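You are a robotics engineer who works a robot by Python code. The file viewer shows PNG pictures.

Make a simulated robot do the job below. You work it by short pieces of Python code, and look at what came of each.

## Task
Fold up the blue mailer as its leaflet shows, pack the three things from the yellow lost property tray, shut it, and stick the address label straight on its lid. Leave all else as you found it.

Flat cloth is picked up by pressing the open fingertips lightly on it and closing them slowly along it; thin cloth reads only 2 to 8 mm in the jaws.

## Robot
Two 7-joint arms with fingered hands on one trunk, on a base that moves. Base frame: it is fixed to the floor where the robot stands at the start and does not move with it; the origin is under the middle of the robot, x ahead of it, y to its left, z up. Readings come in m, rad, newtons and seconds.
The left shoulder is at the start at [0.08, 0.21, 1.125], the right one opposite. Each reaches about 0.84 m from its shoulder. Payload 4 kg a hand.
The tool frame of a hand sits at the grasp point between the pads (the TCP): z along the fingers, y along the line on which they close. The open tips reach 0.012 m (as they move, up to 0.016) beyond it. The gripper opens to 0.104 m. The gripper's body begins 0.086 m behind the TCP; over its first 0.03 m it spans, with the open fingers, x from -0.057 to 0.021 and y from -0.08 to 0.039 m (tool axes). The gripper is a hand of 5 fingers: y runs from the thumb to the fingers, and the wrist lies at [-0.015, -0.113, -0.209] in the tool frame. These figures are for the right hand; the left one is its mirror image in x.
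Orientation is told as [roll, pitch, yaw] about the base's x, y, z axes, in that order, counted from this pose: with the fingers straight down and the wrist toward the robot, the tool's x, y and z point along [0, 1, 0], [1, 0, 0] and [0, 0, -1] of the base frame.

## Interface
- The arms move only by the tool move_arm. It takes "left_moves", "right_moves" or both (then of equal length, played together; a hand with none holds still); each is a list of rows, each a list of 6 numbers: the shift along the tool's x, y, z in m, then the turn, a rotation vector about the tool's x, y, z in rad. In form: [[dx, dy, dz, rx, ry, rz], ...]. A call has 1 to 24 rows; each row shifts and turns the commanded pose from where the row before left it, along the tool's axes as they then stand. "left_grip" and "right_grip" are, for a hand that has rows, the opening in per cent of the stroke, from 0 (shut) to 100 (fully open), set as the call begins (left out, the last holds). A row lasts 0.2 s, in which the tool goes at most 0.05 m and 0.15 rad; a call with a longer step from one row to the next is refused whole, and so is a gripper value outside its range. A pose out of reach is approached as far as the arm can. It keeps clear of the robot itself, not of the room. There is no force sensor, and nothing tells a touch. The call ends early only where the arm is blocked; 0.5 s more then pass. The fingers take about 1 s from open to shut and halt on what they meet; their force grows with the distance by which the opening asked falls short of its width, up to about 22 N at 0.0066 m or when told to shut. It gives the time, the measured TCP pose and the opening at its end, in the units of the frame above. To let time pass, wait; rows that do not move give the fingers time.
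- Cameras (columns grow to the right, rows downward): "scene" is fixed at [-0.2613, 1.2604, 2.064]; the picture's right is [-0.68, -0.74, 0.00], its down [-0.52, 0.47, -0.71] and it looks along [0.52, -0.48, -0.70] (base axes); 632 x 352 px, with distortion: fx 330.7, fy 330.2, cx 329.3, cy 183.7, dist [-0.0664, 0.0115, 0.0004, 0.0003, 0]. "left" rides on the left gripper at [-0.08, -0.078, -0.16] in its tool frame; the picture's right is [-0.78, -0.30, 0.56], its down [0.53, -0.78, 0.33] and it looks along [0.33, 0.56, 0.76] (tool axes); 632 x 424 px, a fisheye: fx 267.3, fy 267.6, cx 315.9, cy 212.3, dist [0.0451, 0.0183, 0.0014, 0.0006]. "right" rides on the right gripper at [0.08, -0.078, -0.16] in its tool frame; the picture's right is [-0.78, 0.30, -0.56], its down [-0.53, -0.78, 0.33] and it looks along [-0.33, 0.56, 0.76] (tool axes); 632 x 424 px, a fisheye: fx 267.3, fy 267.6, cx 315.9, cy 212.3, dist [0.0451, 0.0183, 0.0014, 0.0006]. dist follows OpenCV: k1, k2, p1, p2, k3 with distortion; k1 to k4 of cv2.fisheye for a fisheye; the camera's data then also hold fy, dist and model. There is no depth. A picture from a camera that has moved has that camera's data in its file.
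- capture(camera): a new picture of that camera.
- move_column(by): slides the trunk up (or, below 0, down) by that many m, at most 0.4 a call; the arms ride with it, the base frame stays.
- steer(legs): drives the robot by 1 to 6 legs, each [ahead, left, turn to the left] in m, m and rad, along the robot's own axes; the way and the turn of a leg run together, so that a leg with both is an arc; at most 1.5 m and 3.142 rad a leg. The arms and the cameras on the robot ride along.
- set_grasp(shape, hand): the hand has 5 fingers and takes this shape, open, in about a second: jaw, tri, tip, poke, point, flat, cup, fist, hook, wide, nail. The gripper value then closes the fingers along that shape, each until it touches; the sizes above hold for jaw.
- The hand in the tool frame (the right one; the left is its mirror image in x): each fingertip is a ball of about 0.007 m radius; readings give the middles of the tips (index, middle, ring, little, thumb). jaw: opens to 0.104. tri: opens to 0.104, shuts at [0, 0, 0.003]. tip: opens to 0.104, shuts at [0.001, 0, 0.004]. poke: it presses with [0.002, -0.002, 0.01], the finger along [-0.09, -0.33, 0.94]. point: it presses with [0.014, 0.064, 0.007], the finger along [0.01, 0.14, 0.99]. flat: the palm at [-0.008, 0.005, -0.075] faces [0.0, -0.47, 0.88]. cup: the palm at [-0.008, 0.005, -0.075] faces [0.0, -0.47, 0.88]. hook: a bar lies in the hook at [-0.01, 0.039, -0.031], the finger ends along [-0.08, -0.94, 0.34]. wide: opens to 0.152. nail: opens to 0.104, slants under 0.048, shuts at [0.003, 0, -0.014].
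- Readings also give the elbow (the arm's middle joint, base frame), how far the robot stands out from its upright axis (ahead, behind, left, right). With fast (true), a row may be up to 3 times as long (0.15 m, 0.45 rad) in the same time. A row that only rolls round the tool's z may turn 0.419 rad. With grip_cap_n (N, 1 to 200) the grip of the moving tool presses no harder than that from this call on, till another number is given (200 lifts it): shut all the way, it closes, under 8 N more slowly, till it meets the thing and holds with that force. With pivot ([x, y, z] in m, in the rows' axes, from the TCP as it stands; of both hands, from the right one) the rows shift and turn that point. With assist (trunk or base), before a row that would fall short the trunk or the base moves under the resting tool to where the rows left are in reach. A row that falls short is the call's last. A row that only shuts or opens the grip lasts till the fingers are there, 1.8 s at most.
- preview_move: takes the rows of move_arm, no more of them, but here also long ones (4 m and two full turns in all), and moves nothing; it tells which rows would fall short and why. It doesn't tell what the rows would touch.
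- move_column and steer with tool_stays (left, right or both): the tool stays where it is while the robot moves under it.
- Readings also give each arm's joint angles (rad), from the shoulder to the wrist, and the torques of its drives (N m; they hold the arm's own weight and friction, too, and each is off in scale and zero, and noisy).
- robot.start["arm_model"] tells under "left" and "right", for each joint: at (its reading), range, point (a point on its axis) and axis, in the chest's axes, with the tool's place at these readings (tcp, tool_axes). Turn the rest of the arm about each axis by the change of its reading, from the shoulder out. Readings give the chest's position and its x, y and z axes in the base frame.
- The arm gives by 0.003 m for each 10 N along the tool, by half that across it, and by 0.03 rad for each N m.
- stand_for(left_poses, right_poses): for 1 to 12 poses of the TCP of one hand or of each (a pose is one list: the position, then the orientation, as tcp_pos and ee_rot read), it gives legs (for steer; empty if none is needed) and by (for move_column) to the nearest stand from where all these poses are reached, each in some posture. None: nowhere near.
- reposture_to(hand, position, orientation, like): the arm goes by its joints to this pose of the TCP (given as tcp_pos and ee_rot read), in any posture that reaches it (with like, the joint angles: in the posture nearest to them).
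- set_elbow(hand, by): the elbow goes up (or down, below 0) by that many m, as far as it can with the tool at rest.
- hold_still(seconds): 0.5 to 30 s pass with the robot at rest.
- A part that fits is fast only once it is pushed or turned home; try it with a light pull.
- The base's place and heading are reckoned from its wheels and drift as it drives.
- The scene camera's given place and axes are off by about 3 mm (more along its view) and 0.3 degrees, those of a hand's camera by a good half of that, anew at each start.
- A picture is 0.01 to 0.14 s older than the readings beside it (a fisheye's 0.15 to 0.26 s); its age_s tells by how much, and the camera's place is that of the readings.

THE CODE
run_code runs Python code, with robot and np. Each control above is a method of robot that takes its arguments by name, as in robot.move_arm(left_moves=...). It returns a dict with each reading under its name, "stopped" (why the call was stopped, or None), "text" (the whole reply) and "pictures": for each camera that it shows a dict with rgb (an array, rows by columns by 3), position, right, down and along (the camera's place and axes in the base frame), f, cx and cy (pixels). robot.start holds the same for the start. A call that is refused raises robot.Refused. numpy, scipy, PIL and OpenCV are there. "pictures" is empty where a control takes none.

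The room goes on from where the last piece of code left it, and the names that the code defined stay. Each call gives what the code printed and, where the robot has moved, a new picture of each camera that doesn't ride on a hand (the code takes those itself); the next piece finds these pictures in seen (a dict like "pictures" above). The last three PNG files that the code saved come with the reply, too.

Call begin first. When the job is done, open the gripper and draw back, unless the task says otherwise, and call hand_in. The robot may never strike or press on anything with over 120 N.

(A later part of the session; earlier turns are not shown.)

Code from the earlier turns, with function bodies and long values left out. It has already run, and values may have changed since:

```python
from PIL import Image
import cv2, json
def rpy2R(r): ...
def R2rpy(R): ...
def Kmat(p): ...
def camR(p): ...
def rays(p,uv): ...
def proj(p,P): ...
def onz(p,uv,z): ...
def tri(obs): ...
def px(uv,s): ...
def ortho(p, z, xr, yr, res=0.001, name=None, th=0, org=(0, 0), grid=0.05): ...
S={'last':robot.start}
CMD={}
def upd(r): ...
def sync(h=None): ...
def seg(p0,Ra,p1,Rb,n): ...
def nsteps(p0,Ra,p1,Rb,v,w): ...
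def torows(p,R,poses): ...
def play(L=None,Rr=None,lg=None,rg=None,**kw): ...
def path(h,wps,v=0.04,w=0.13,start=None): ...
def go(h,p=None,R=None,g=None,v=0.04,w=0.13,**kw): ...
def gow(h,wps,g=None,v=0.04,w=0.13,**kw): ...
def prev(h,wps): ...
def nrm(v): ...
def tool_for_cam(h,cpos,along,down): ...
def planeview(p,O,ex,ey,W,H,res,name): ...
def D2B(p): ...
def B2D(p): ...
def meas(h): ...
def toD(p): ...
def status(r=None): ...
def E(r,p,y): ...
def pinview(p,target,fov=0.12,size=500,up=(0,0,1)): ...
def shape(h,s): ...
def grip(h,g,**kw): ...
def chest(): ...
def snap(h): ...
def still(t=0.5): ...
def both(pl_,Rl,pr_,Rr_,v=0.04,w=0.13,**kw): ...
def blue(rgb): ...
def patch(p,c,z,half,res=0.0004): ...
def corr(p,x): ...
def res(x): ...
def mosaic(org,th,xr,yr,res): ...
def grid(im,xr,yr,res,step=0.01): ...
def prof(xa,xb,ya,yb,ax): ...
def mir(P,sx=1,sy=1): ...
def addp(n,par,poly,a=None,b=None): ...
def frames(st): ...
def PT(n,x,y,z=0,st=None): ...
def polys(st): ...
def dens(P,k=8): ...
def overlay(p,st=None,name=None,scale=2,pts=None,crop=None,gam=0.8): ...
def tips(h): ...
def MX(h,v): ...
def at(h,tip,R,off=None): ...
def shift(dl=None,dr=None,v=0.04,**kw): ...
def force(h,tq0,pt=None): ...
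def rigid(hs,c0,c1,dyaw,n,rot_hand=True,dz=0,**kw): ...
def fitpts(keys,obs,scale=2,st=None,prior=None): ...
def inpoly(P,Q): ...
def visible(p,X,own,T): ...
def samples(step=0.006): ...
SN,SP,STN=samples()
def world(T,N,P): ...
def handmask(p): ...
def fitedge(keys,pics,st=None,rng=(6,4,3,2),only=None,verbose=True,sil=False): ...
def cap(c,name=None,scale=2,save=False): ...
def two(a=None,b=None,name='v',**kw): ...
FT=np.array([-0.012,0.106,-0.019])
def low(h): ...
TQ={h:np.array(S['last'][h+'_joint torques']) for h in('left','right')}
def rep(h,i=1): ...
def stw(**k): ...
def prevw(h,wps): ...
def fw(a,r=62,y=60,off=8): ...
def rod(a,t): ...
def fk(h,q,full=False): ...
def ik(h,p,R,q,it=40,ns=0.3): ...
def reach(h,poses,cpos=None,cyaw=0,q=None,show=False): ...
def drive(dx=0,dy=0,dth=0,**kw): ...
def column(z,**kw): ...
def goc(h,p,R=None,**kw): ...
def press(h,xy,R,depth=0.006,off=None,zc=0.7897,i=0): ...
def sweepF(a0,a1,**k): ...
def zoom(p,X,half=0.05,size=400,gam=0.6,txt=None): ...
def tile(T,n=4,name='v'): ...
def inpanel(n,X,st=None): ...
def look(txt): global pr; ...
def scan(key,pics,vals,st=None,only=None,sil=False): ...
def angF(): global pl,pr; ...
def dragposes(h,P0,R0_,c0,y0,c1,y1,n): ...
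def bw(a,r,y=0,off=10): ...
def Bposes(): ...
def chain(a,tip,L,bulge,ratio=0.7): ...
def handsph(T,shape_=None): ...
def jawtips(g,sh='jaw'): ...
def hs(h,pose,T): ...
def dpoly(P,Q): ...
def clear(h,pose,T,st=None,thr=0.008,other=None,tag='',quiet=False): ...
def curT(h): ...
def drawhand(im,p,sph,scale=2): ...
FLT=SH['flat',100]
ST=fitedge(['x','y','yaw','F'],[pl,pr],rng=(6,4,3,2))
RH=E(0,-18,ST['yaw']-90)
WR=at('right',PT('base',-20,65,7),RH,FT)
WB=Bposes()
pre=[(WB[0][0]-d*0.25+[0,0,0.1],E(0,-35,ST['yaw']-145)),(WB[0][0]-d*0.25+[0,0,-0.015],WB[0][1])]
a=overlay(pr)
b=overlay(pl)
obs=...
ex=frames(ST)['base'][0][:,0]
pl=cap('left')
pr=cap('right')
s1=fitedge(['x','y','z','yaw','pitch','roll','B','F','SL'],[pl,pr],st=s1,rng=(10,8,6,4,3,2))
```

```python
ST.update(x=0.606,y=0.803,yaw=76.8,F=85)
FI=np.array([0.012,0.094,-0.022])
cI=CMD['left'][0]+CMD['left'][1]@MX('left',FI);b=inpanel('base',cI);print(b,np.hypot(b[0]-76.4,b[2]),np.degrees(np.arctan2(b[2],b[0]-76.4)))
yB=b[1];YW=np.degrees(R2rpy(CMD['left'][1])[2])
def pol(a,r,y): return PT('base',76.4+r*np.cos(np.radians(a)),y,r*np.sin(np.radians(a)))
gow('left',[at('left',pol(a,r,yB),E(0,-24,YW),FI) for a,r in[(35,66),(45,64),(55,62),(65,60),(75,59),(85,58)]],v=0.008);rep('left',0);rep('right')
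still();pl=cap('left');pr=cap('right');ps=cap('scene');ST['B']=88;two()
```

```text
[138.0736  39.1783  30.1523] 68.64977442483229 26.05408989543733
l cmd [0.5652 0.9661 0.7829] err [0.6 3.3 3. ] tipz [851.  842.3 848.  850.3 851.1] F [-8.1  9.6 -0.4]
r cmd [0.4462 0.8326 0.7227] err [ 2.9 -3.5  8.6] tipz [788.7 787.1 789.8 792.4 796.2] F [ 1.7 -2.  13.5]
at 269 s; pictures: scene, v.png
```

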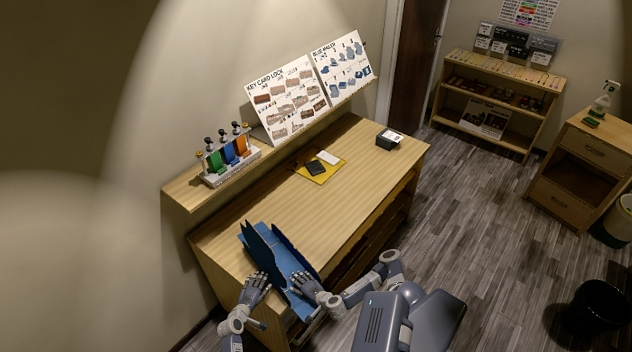

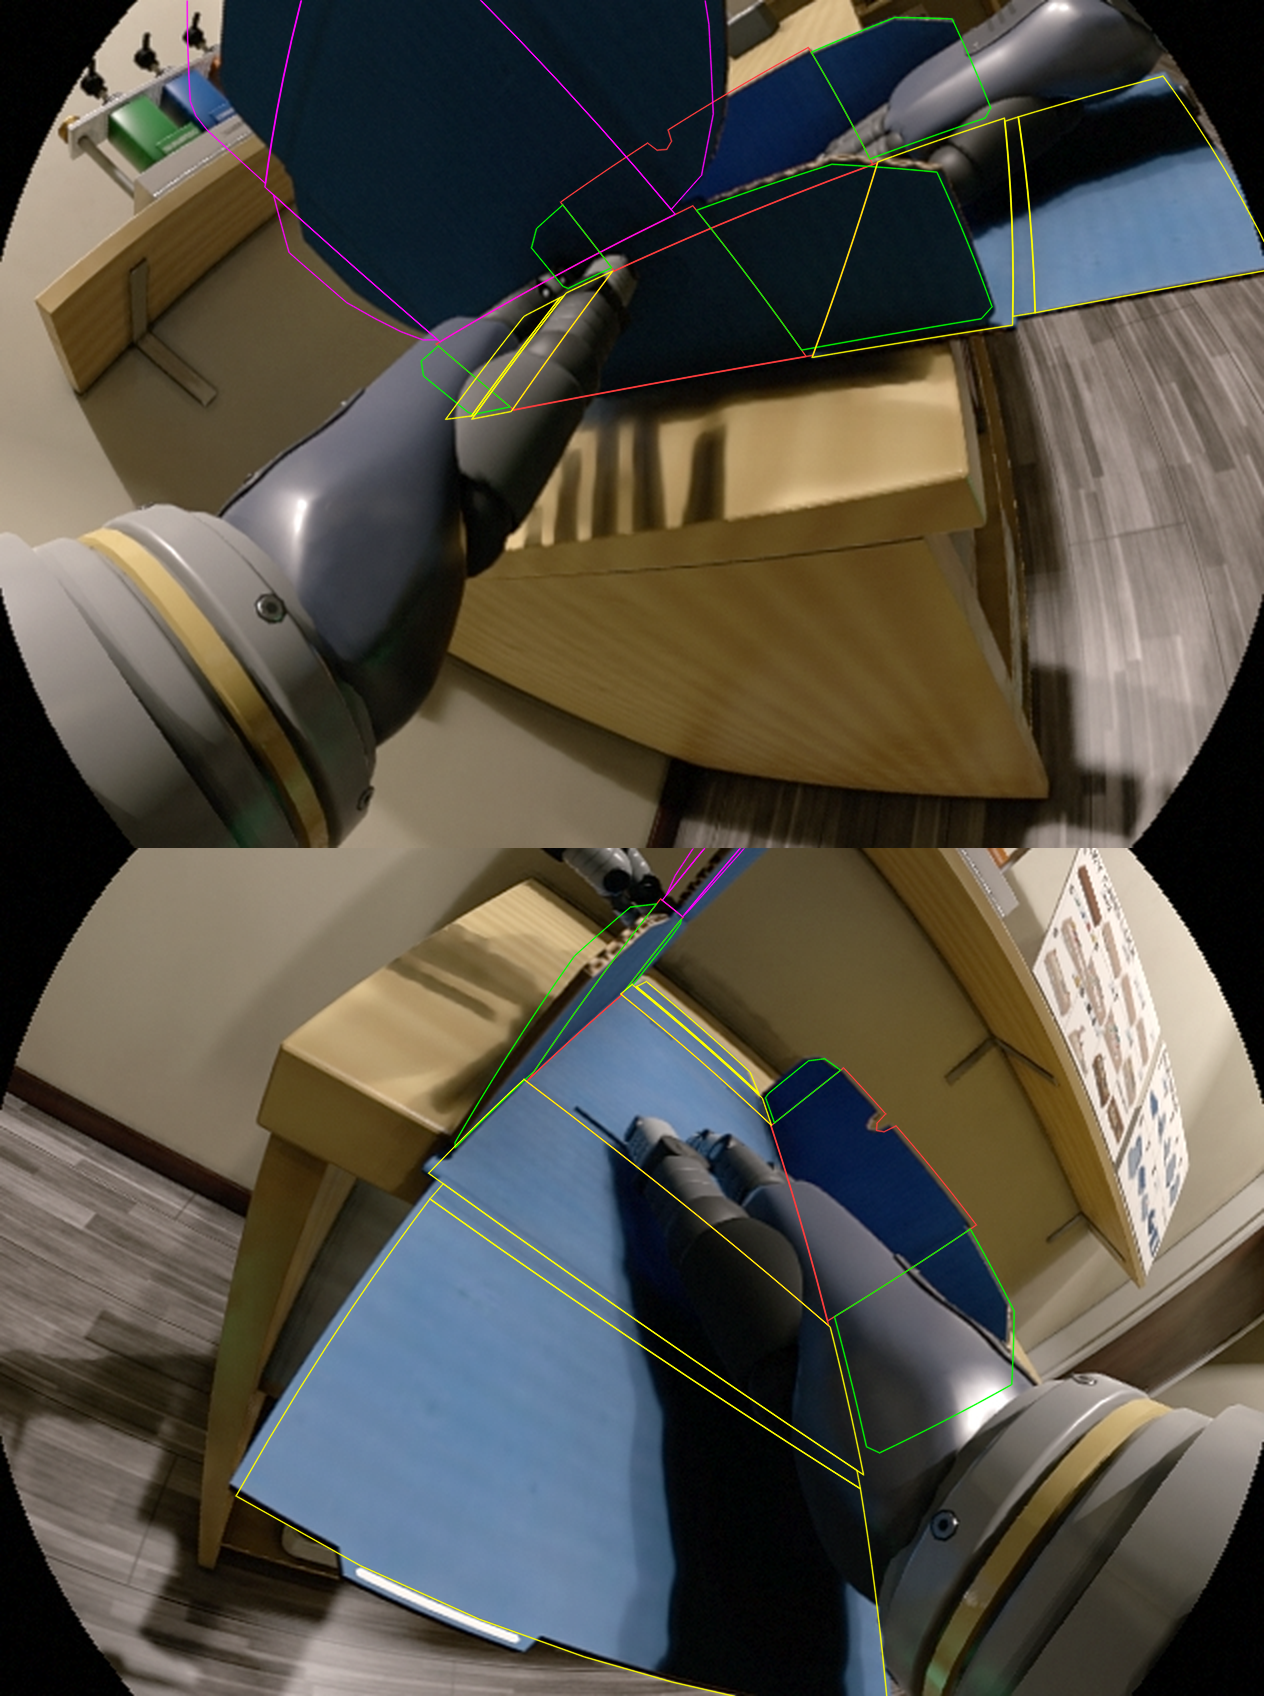

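```python
def angs(keys,rngs,only=None,pics=None):
    for k,rg in zip(keys,rngs):
        ST[k]=scan(k,pics or [pl,pr],np.arange(*rg,1.),only=(only or {}).get(k,[k]))
    print({k:ST[k] for k in keys})
def shots():
    global pl,pr,ps
    still();pl=cap('left');pr=cap('right');ps=cap('scene')
ONB={'B':['B','eBL','eBR','lid','wL','wR','tuck'],'F':['F','eFL','eFR']}
gow('left',[at('left',pol(a,r,yB),E(0,-24,YW),FI) for a,r in[(70,60),(50,60),(42,58)]],v=0.01);sync('left');TQ['left']=np.array(S['last']['left_joint torques'])
shots();angs(['B'],[(40,100)],ONB);ST=fitedge(['x','y','yaw','B','F','lid'],[pl,pr],rng=(6,4,3,2))
gow('left',[at('left',pol(a,r,yB),E(0,-24,YW),FI) for a,r in[(50,54),(60,54),(70,54),(80,54),(90,54),(100,54),(110,54)]],v=0.008);rep('left',0);rep('right')
shots();angs(['B'],[(90,140)],ONB);two();print(inpanel('B',tips('left')))
```

```text
{'B': 59.0}
edge {'x': 0.6058, 'y': 0.8043, 'yaw': 76.9, 'B': 58.2, 'F': 85.3, 'lid': 1.2} n 212 med 0.47
l cmd [0.5596 0.9445 0.7759] err [ 0.9 -8.8  6.4] tipz [845.7 839.9 845.4 847.3 848. ] F [  1.4 -11.7  10. ]
r cmd [0.4462 0.8326 0.7227] err [ 1.7 -5.4  8.2] tipz [788.8 787.1 789.2 791.8 795.7] F [ 2.8 -1.9 12.4]
{'B': 118.0}
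[[143.6342  37.2487  -3.9456]
 [135.2285  13.2862  -6.5595]
 [130.5495   2.755  -27.1857]
 [116.0147  -0.333  -58.5745]
 [135.7482  88.0573 -22.9494]]
at 275 s; pictures: scene, v.png
```

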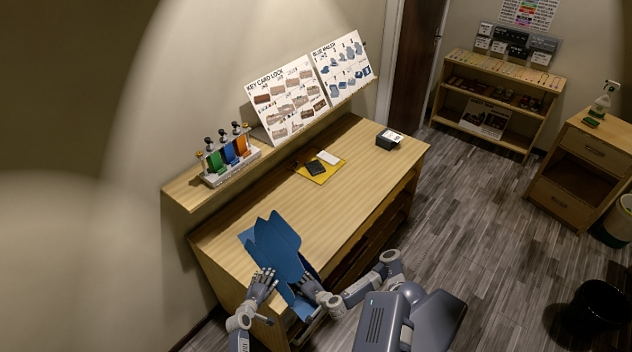

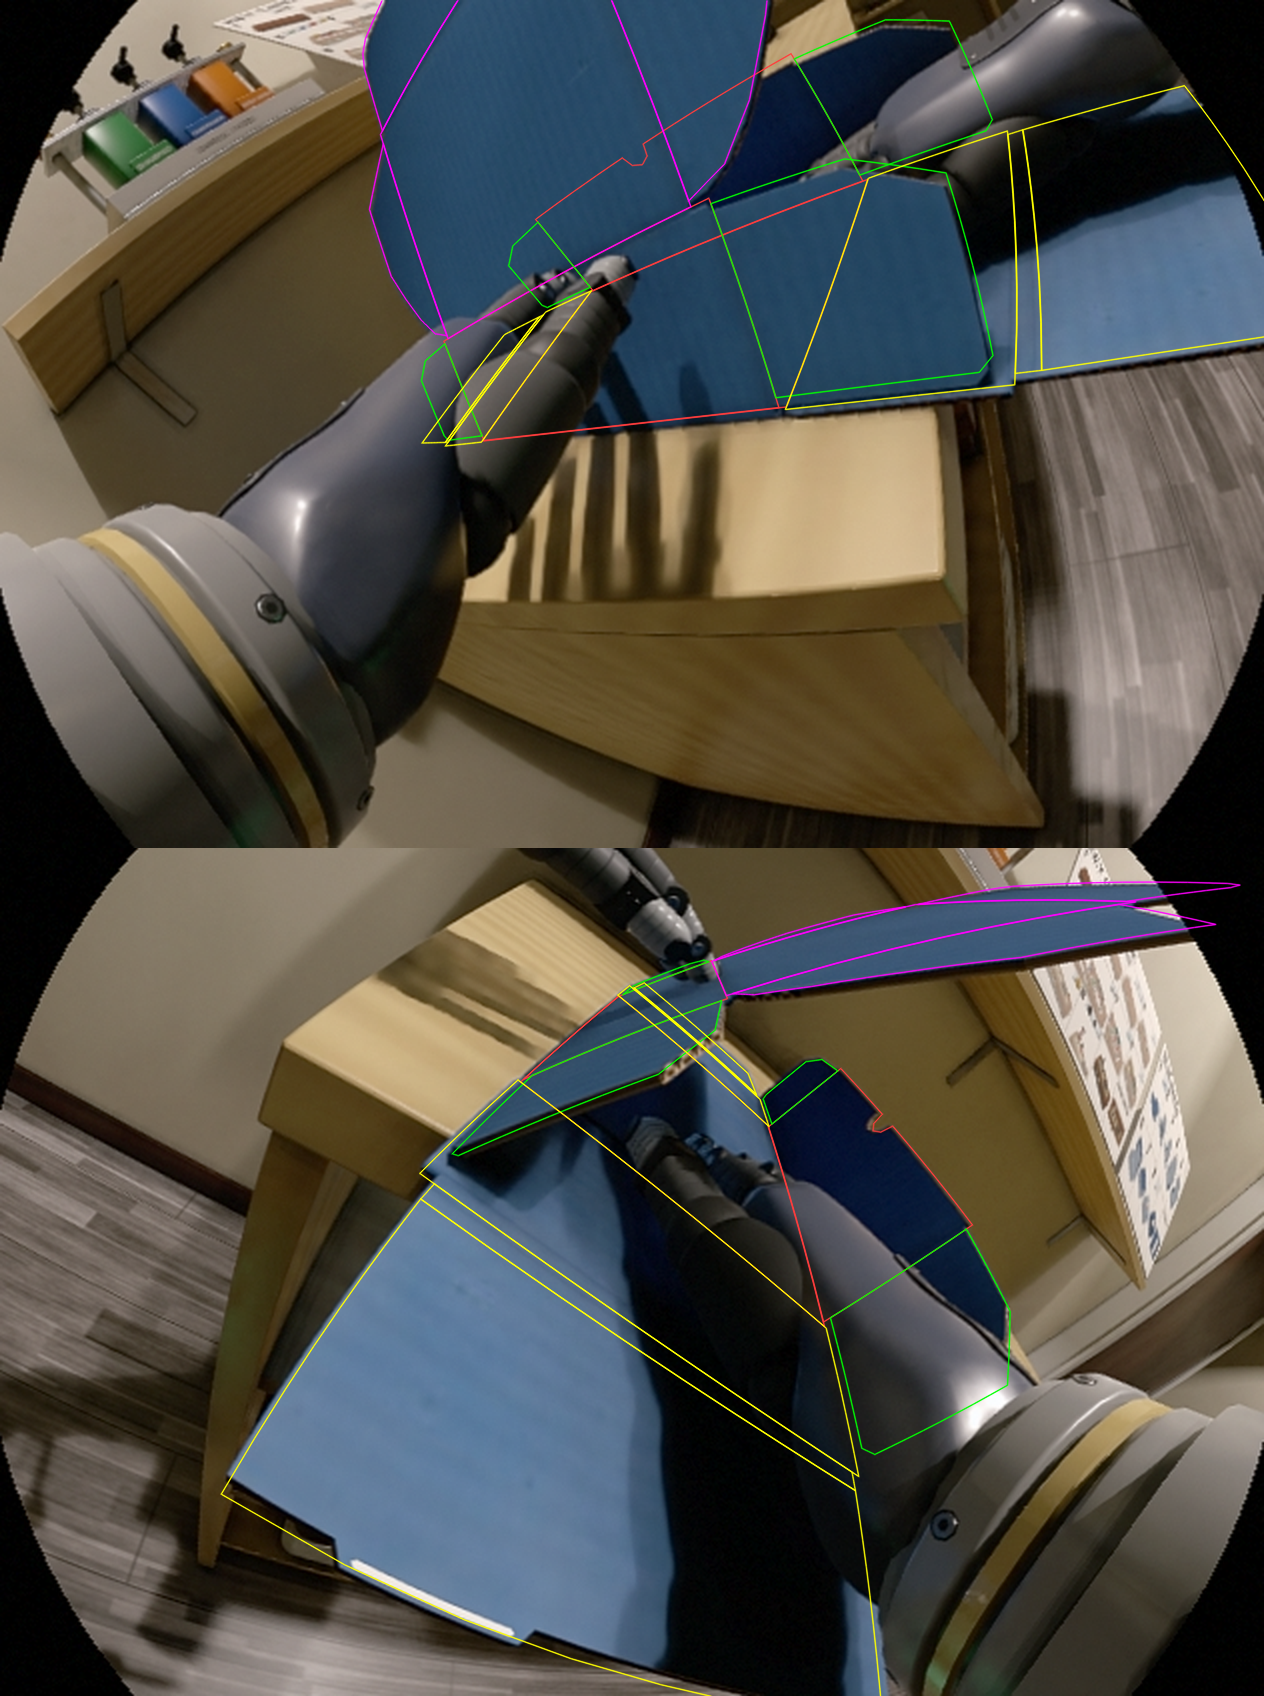

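```python
status();print(S['last']['text']);print(TQ['left'])
clear('left',meas('left'),curT('left'),thr=0.02,other=hs('right',meas('right'),curT('right')));clear('right',meas('right'),curT('right'))
```

```text
L [0.5585 0.9354 0.781 ] rpy [ -0.3 -24.8 -65.2] err [-1.1 -9.1  5.1] 0.9 flat 0.0 q [ 0.47  1.13 -1.36  1.26  1.68 -0.67 -0.68]
  R [0.4486 0.829  0.7316] rpy [  0.1 -20.9 -10.7] err [ 2.3 -3.7  8.9] 2.9 flat 0.0001 q [ 0.9   1.04 -1.94  2.07 -0.08 -1.46  1.54]
t: 274.8
left_tcp_pos: [0.3959, 1.015, 0.781]
left_ee_rot: [-0.006, -0.433, -0.971]
left_finger_gap: 0.0
left_shape: flat
left_fingertips: [[-0.0119, 0.0974, -0.0251], [0.0109, 0.1037, -0.0155], [0.0317, 0.0973, -0.0247], [0.0553, 0.0751, -0.0372], [-0.0395, 0.0552, -0.0466]]
left_joint angles: [0.473, 1.129, -1.363, 1.265, 1.682, -0.667, -0.681]
left_joint torques: [2.83, 6.43, -3.55, -1.79, -2.33, -2.98, -0.45]
left_elbow: [0.0598, 1.3592, 0.9]
right_tcp_pos: [0.3051, 0.8918, 0.7316]
right_ee_rot: [0.001, -0.365, -0.02]
right_finger_gap: 0.0001
right_shape: flat
right_fingertips: [[0.0113, 0.0959, -0.0238], [-0.0098, 0.1059, -0.0189], [-0.033, 0.097, -0.0231], [-0.0552, 0.0765, -0.0363], [0.0404, 0.0572, -0.0476]]
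right_joint angles: [0.901, 1.038, -1.944, 2.072, -0.079, -1.463, 1.541]
right_joint torques: [0.16, 4.37, -2.6, 0.69, 2.83, 0.26, 0.08]
right_elbow: [0.102, 0.5834, 0.8821]
trunk travel left (down, up): [-0.405, 0.435]
robot x, y, heading: [-0.1943, 0.9641, 0.161]
stands out: [0.67, 0.27, 0.425, 0.493]
chest position: [-0.1909, 0.9653, 1.0299]
chest axes: [[0.9872, 0.1594, 0.0], [-0.1594, 0.9872, 0.0005], [0.0001, -0.0005, 1.0]]
[-3.65  7.38  0.02  2.09 -0.19 -0.75 -0.24]
 B-idxT:-5 lid-idxT:-2
 base-midT:-5 F-litT:4 eFL-lit2:7 SL-thT:5 TL-th1:8 IL-th1:8 desk-midT:-1
at 275 s; pictures: none, as the robot has not moved
```

```python
ex=frames(ST)['base'][0][:,0]
for i in range(4):
    go('left',CMD['left'][0]+ex*0.016+[0,0,0.002 if i<2 else -0.002],v=0.008);print(S['last']['left_joint torques'],np.round(inpanel('base',tips('left')[0]),1),np.round((meas('left')[0]-CMD['left'][0])*1000,1))
shots();angs(['B'],[(40,120)],ONB);ST=fitedge(['x','y','yaw','B','F','lid'],[pl,pr],rng=(6,4,3,2));overlay(pl,name='l');
```

```text
[-2.8, 10.23, 3.79, 2.69, 1.28, 1.11, 0.29] [81.8 45.  22.5] [-1.  -1.1 -7.4]
[-0.58, 10.03, 4.05, 1.8, 0.93, 0.97, 0.21] [81.2 37.6 57. ] [-1.5 -3.9 -6.4]
[-0.32, 10.57, 4.0, 1.54, 0.89, 0.88, 0.21] [98.9 36.8 48.6] [ 0.6 -4.3 -5.3]
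[0.03, 10.72, 3.79, 1.95, 0.88, 0.91, 0.25] [114.7  37.7  47. ] [-0.3 -4.4 -4.9]
{'B': 79.0}
edge {'x': 0.667, 'y': 0.7896, 'yaw': 77.4, 'B': 75.3, 'F': 73.2, 'lid': 4.6} n 407 med 0.43
at 280 s; pictures: scene, l.png
```

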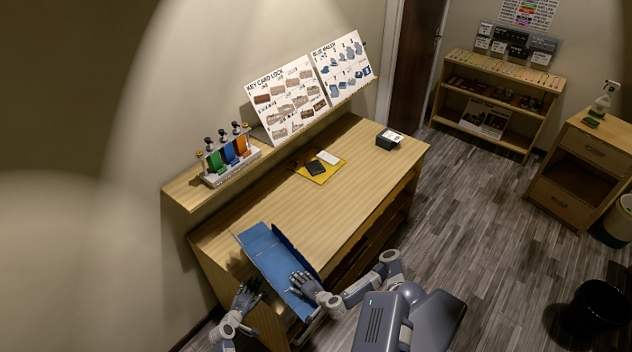

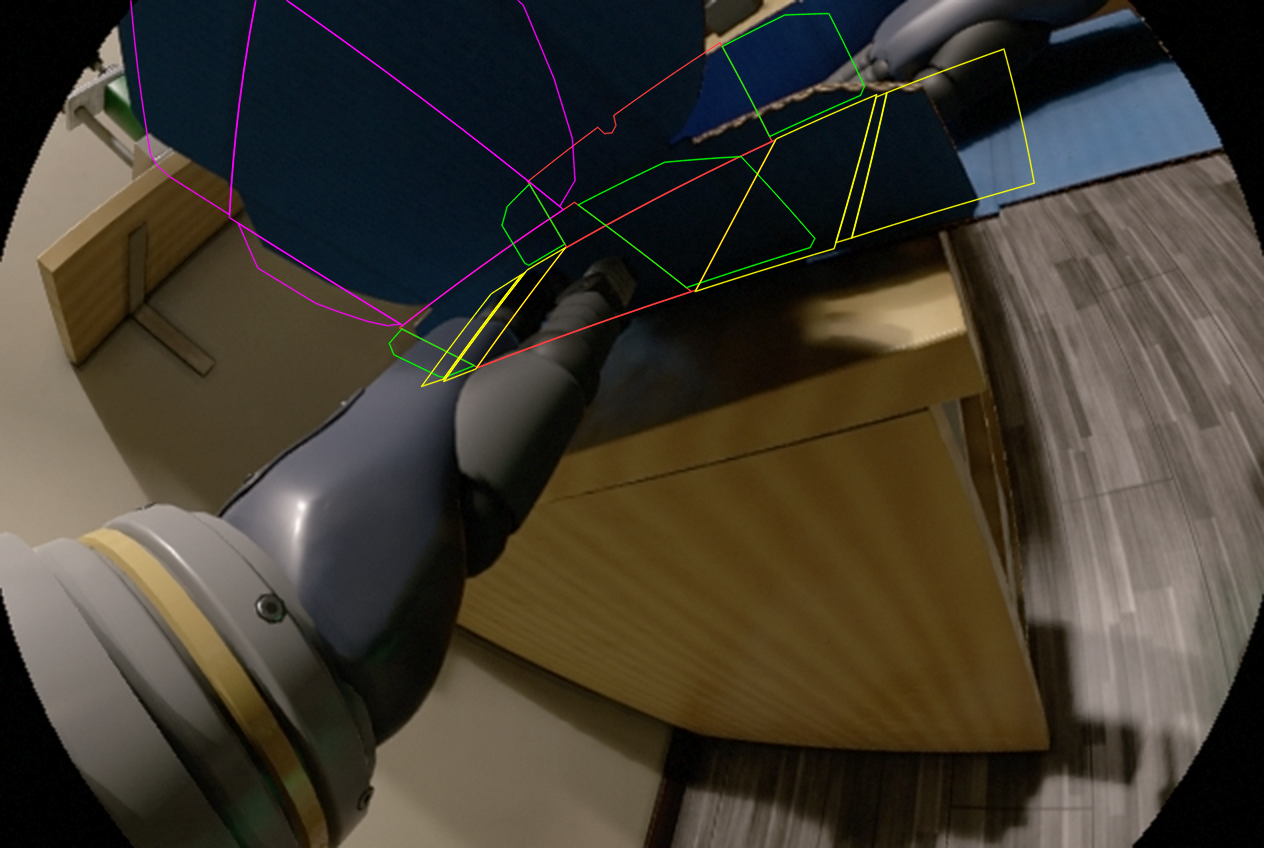

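```python
ST.update(x=0.6058,y=0.8043,yaw=76.9,F=85,lid=0,B=79)
sync('left');go('left',*at('left',PT('base',190,150,130),E(0,-24,-45),FI));shots()
angs(['B'],[(40,120)],ONB);ST=fitedge(['B','F','lid'],[pl,pr,ps],rng=(4,3,2));two()
```

```text
{'B': 76.0}
edge {'B': 77.3, 'F': 81.0, 'lid': 0.7} n 1211 med 0.57
at 282 s; pictures: scene, v.png
```

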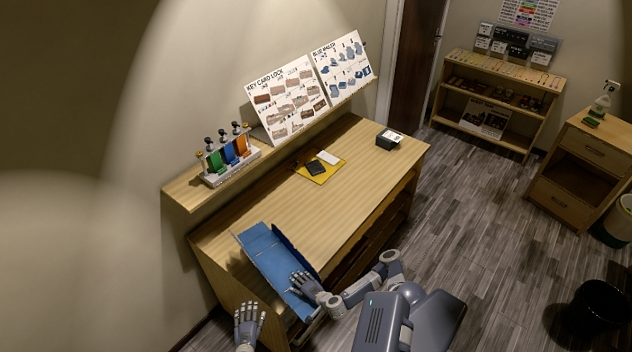

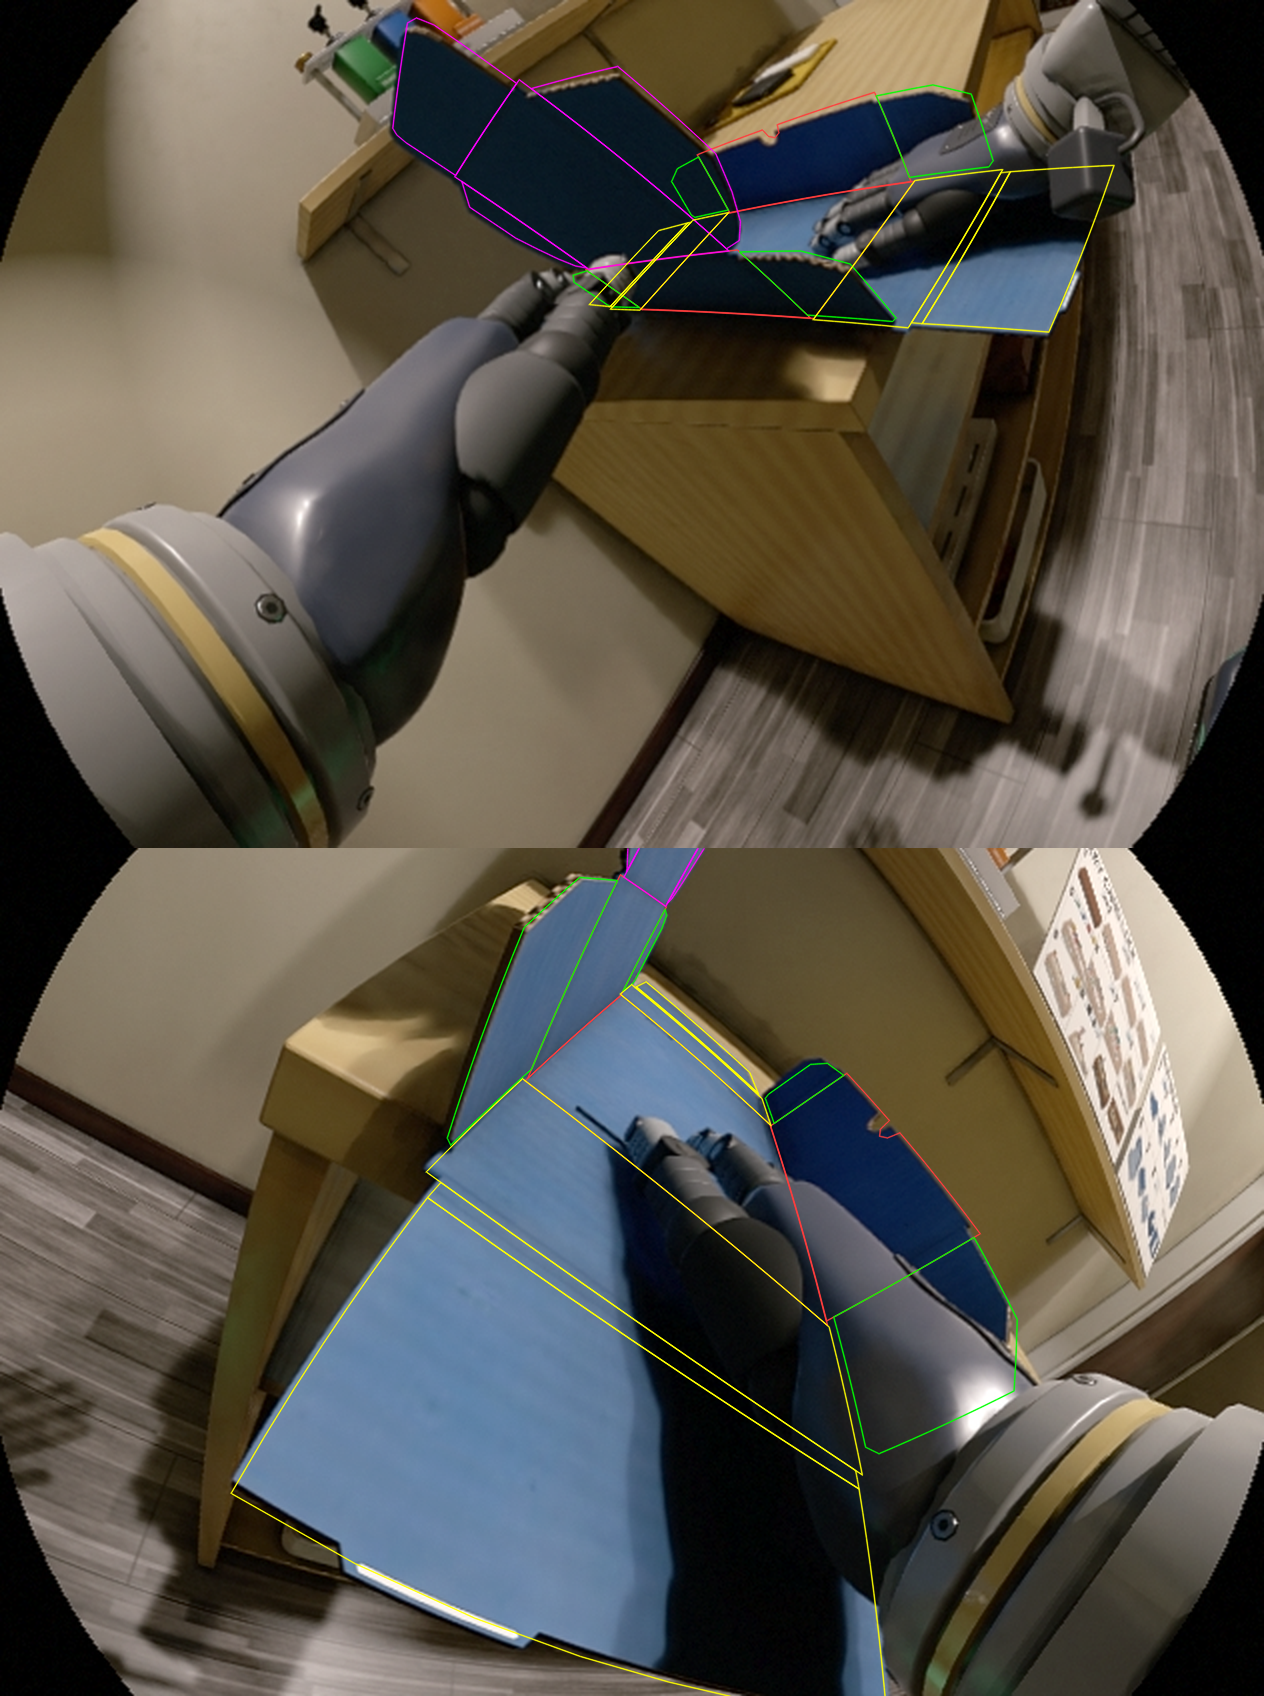

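```python
RB=E(0,-40,ST['yaw']-180+28)
def bw(a,r,y=0,off=10): return PT('B',76.4+r,y,-off,stw(B=a))
WW=[at('left',bw(a,52,25,7),RB,FI) for a in(60,70,80,90,100,110,120,130,134)]
for a,w in zip((60,70,80,90,100,110,120,130,134),WW): clear('left',w,FLT,stw(B=max(a,77)),other=hs('right',meas('right'),curT('right')),tag=str(a))
clear('right',meas('right'),curT('right'),stw(B=132),tag='R')
w0=(WW[0][0]+ex*0.04+[0,0,0.01],RB)
prevw('left',[w0]+WW)
```

```text
60 
70 B-idxT:5
80 B-idxT:-1
90 B-idxT:-1
100 B-idxT:-1
110 B-idxT:-1
120 B-idxT:-2
130 B-idxT:-2
134 B-idxT:-2
R base-midT:-6 F-litT:5 SL-thT:3 TL-th1:7 IL-th1:7 desk-midT:-2
left every row is in reach
at 282 s; pictures: scene
```

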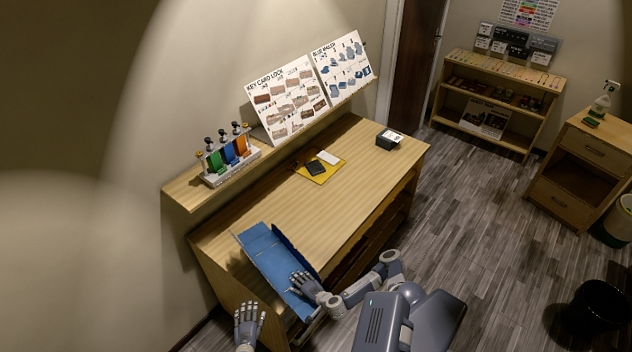

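```python
goc('left',*w0);goc('left',*WW[0],v=0.02);TQ['left']=np.array(S['last']['left_joint torques'])
gow('left',WW[1:8],v=0.008);rep('left',0);shots();angs(['B'],[(100,150)],ONB);print(inpanel('B',tips('left')[:2]))
overlay(pl,name='l');
```

```text
l cmd [0.5891 0.9161 0.7506] err [0.8 3.1 0.8] tipz [832.9 835.6 833.5 828.3 822.8] F [-0.5  4.8  1.3]
{'B': 121.0}
[[129.6359  24.4722  -4.6023]
 [132.1307  -0.4634  -7.4737]]
at 290 s; pictures: scene, l.png
```

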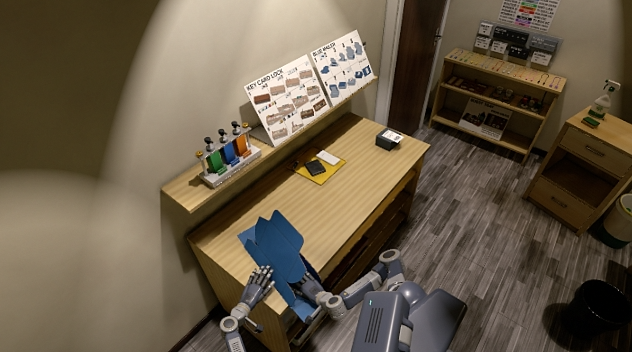

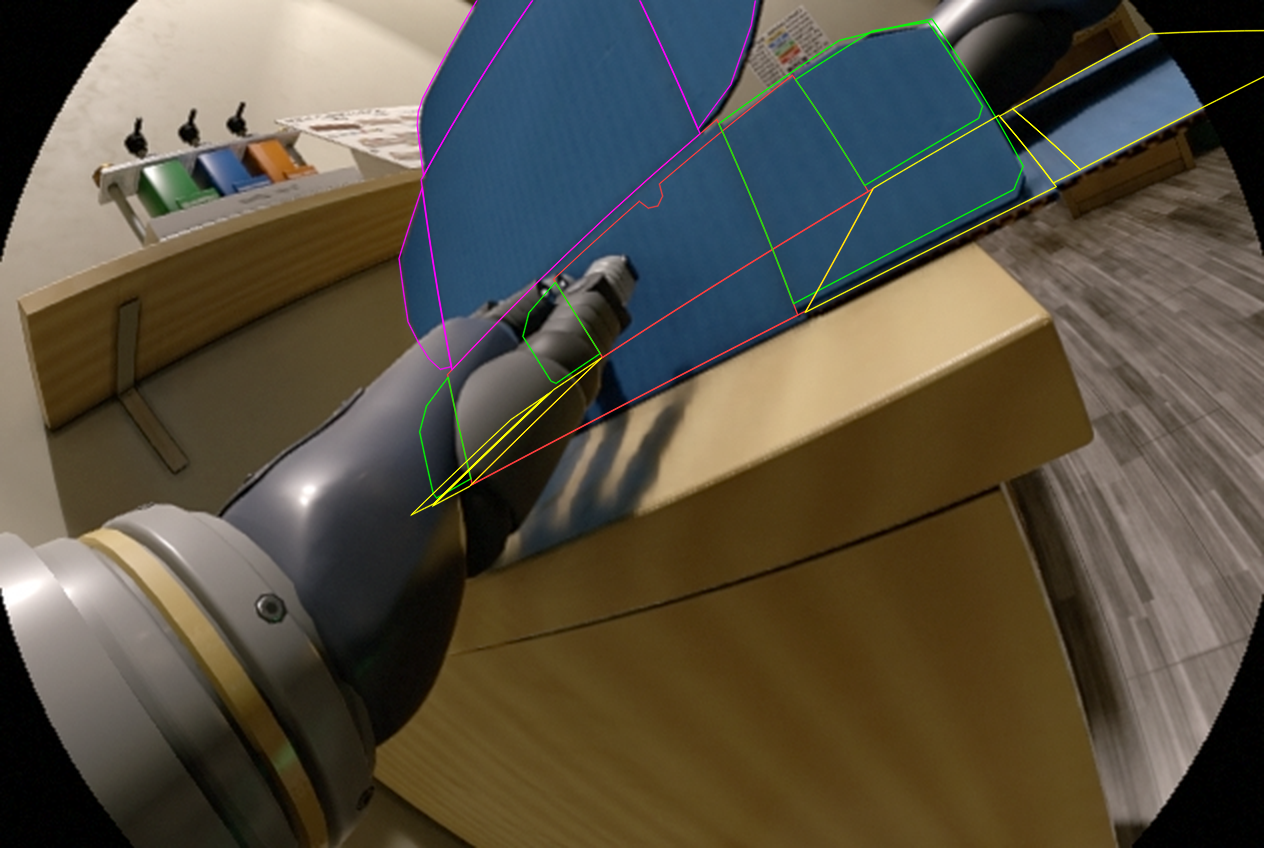

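```python
gow('left',[at('left',bw(a,51,25,7),RB,FI) for a in(135,140)],v=0.006);rep('left',0);shots();angs(['B'],[(100,150)],ONB)
gow('left',[at('left',bw(a,52,25,7),RB,FI) for a in(125,110,95,80)],v=0.01);go('left',*w0,v=0.01);rep('left',0)
shots();angs(['B'],[(60,120)],ONB);overlay(pr,name='r');
```

```text
l cmd [0.5876 0.9097 0.7444] err [2.2 2.1 2.1] tipz [829.7 831.9 828.9 823.6 818. ] F [-0.7  5.7  1.7]
{'B': 129.0}
l cmd [0.6118 1.0136 0.7578] err [0.3 3.  0.4] tipz [839.6 842.6 839.9 835.  829.3] F [ 0.  -0.  -0.2]
{'B': 93.0}
at 297 s; pictures: scene, r.png
```

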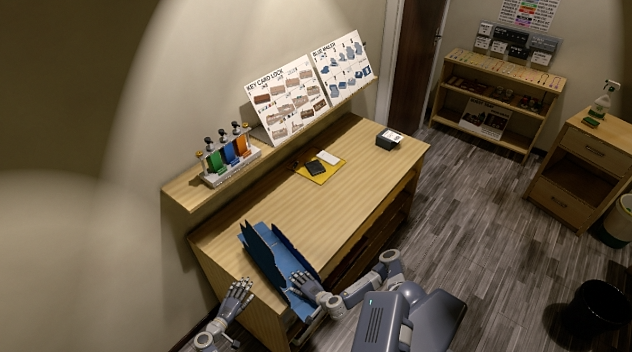

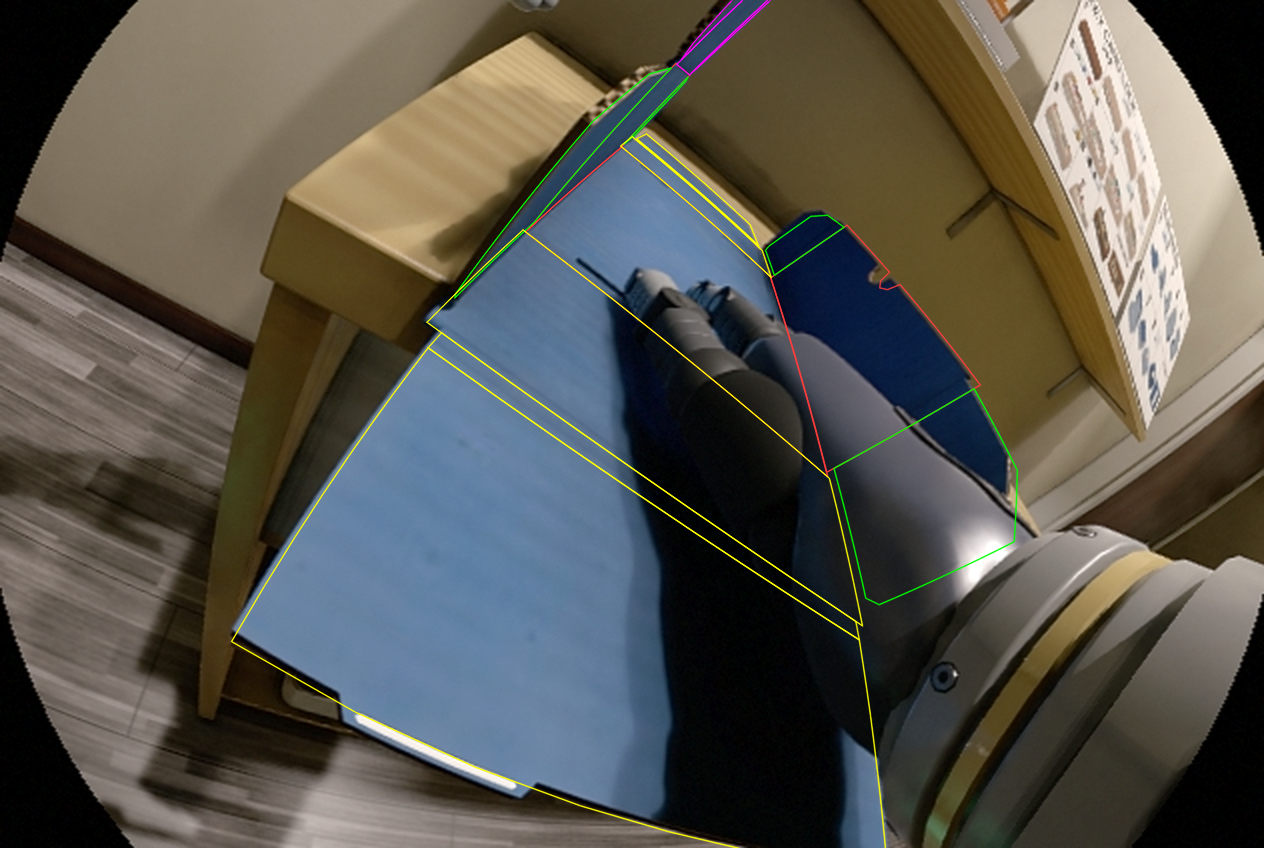

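```python
go('right',CMD['right'][0]+[0,0,0.03],v=0.01);sync()
ey=frames(ST)['base'][0][:,1]
go('right',CMD['right'][0]+ey*0.02+[0,0,0.09]);go('left',CMD['left'][0]+ex*0.04+[0,0,0.1],E(0,-20,-50))
both([0.40,1.12,0.92],E(0,-10,-25),[0.42,0.66,0.92],E(0,-10,20));column(1.12)
shape('left','point');shape('right','poke');sync()
_fe=fitedge
def fit(keys=None,pics=None,rng=(5,4,3,2),**k):
    global ST
    s=_fe(keys or ['x','y','yaw','B','F','lid'],pics or [pl,pr],rng=rng,**k)
    if np.hypot(s['x']-ST['x'],s['y']-ST['y'])>0.02: print('fit ran astray');return
    ST=s
shots();fit(['x','y','yaw','B','F','lid','eFL','eBL','eFR','wL','tuck']);two();status()
```

```text
edge {'x': 0.6016, 'y': 0.8057, 'yaw': 76.6, 'B': 92.4, 'F': 76.2, 'lid': -0.1, 'eFL': 2.9, 'eBL': 1.4, 'eFR': 3.8, 'wL': 0.7, 'tuck': -2.4} n 719 med 0.26
  L [0.401  1.1184 1.0114] rpy [  0.2 -10.  -25. ] err [0.  0.1 0. ] 0.0 point 0.0959 q [ 1.16  1.76 -1.28  2.22  1.34 -1.05  0.8 ]
  R [0.4204 0.6611 1.0107] rpy [ 0.6 -9.8 20.2] err [0.1 0.1 0. ] 0.1 poke 0.0 q [ 1.5   1.35 -1.09  1.95  1.52 -1.27  0.03]
at 308 s; pictures: scene, v.png
```

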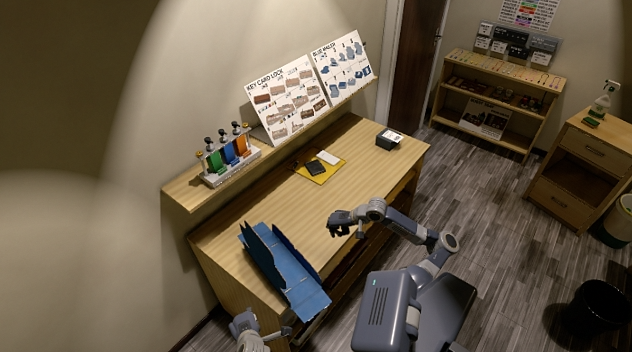

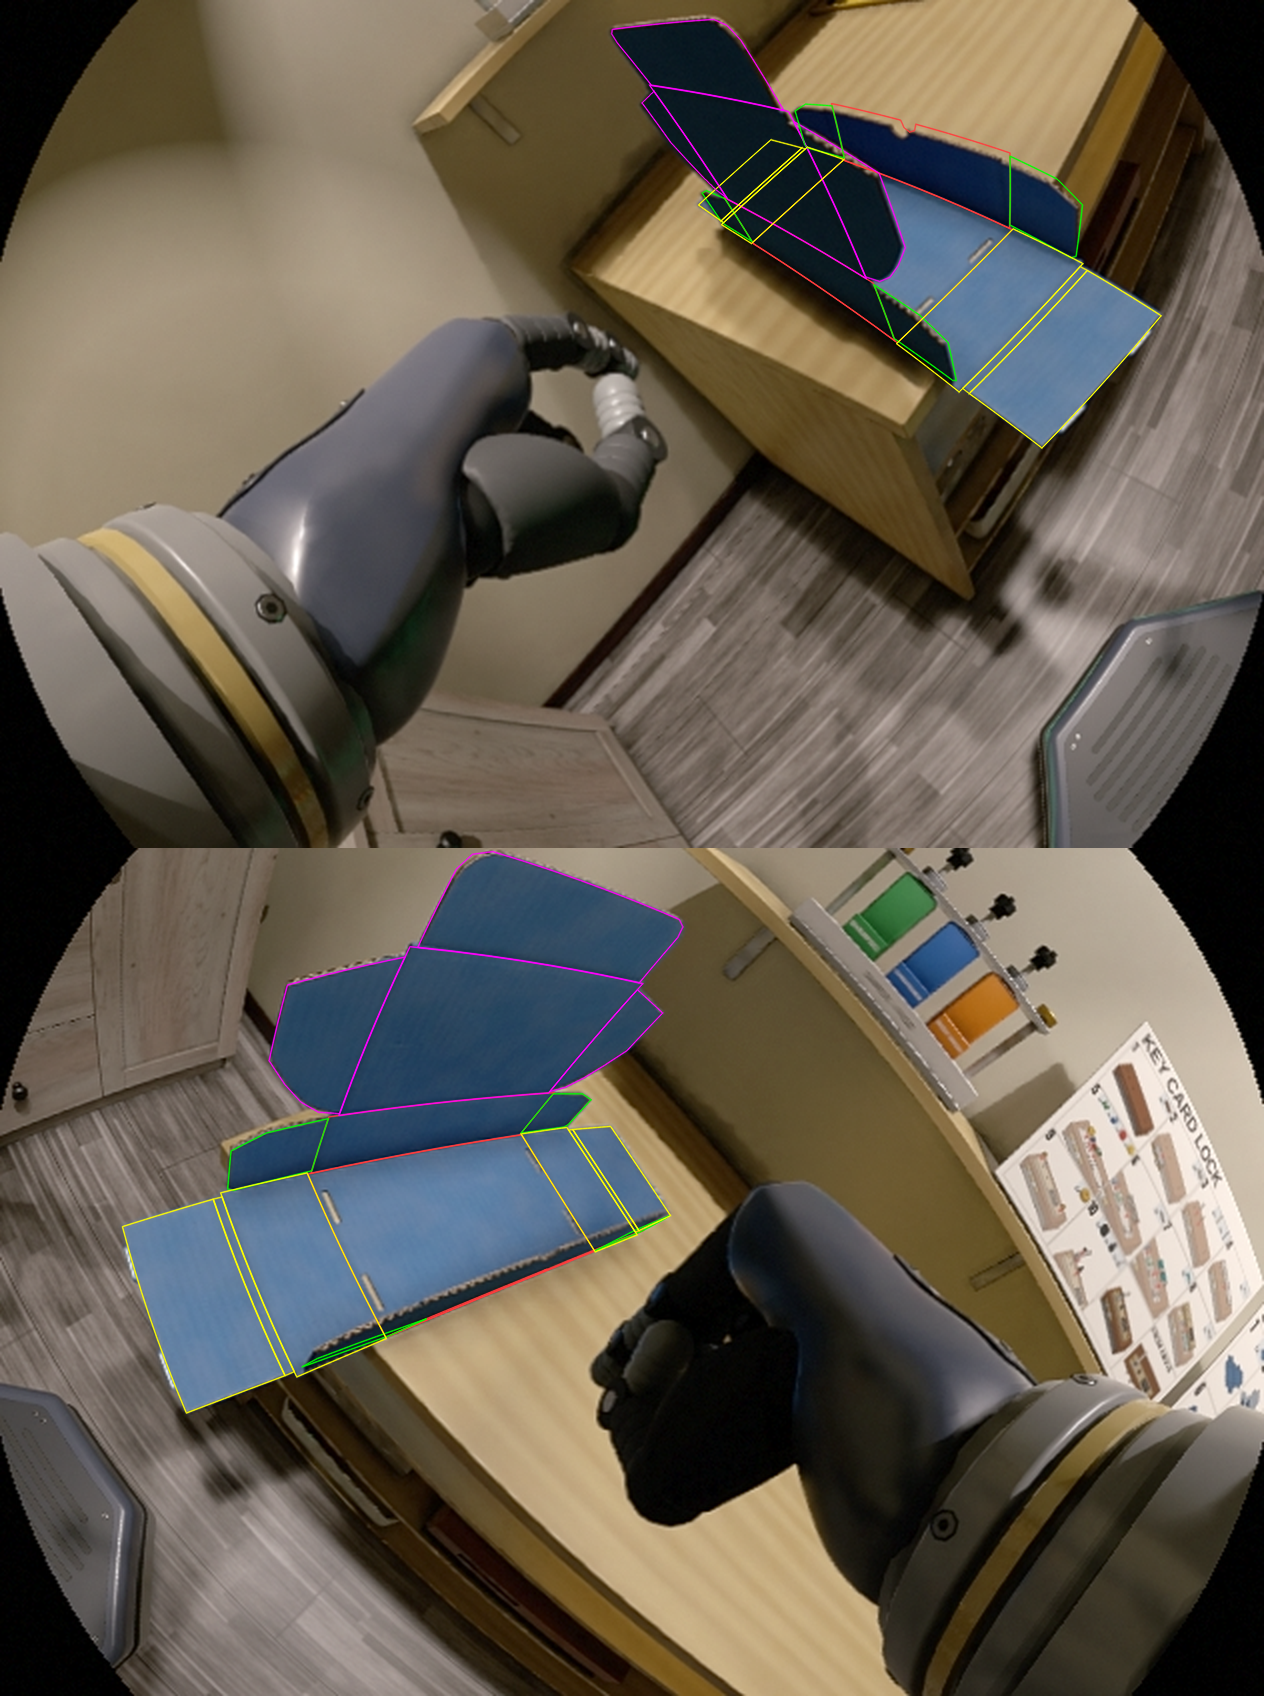

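```python
def zov(p,X,half=0.06,size=600,st=None,gam=0.6,only=None,pts=None,txt=None):
    X=np.array(X,float);o=p['position'];a=X-o;d=np.linalg.norm(a);a/=d;r=nrm(np.cross(a,[0,0,1]));dn=np.cross(a,r)
    im=np.ascontiguousarray(zoom(p,X,half,size,gam,txt))
    def pj(P):
        v=P-o;s=d/(v@a);return np.stack([(v@r)*s,(v@dn)*s],1)/half*size/2+size/2
    if st is not False:
        T=frames(st or ST);W=world(T,SN,SP);vis=visible(p,W,SN,T)&((W-o)@a>0.02)
        if only: vis&=np.isin(SN,only)
        for u,n in zip(pj(W[vis]),SN[vis]):
            col=(255,40,40) if n[0] in'FBb' else (0,255,0) if n[0]=='e' else (255,255,0) if n[0] in 'STI' else (255,0,255)
            if np.abs(u).max()<5000: cv2.circle(im,(int(u[0]*16),int(u[1]*16)),24,col,-1,cv2.LINE_AA,4)
    if pts is not None:
        for u in pj(np.array(pts).reshape(-1,3)): cv2.circle(im,(int(u[0]),int(u[1])),3,(0,255,255),-1)
    return im
tile([zov(pl,PT('F',-130,60),0.09,760,stw(F=82)),zov(pr,PT('F',-130,60),0.09,760,stw(F=82))],2)
```

```text
at 308 s; pictures: v.png
```

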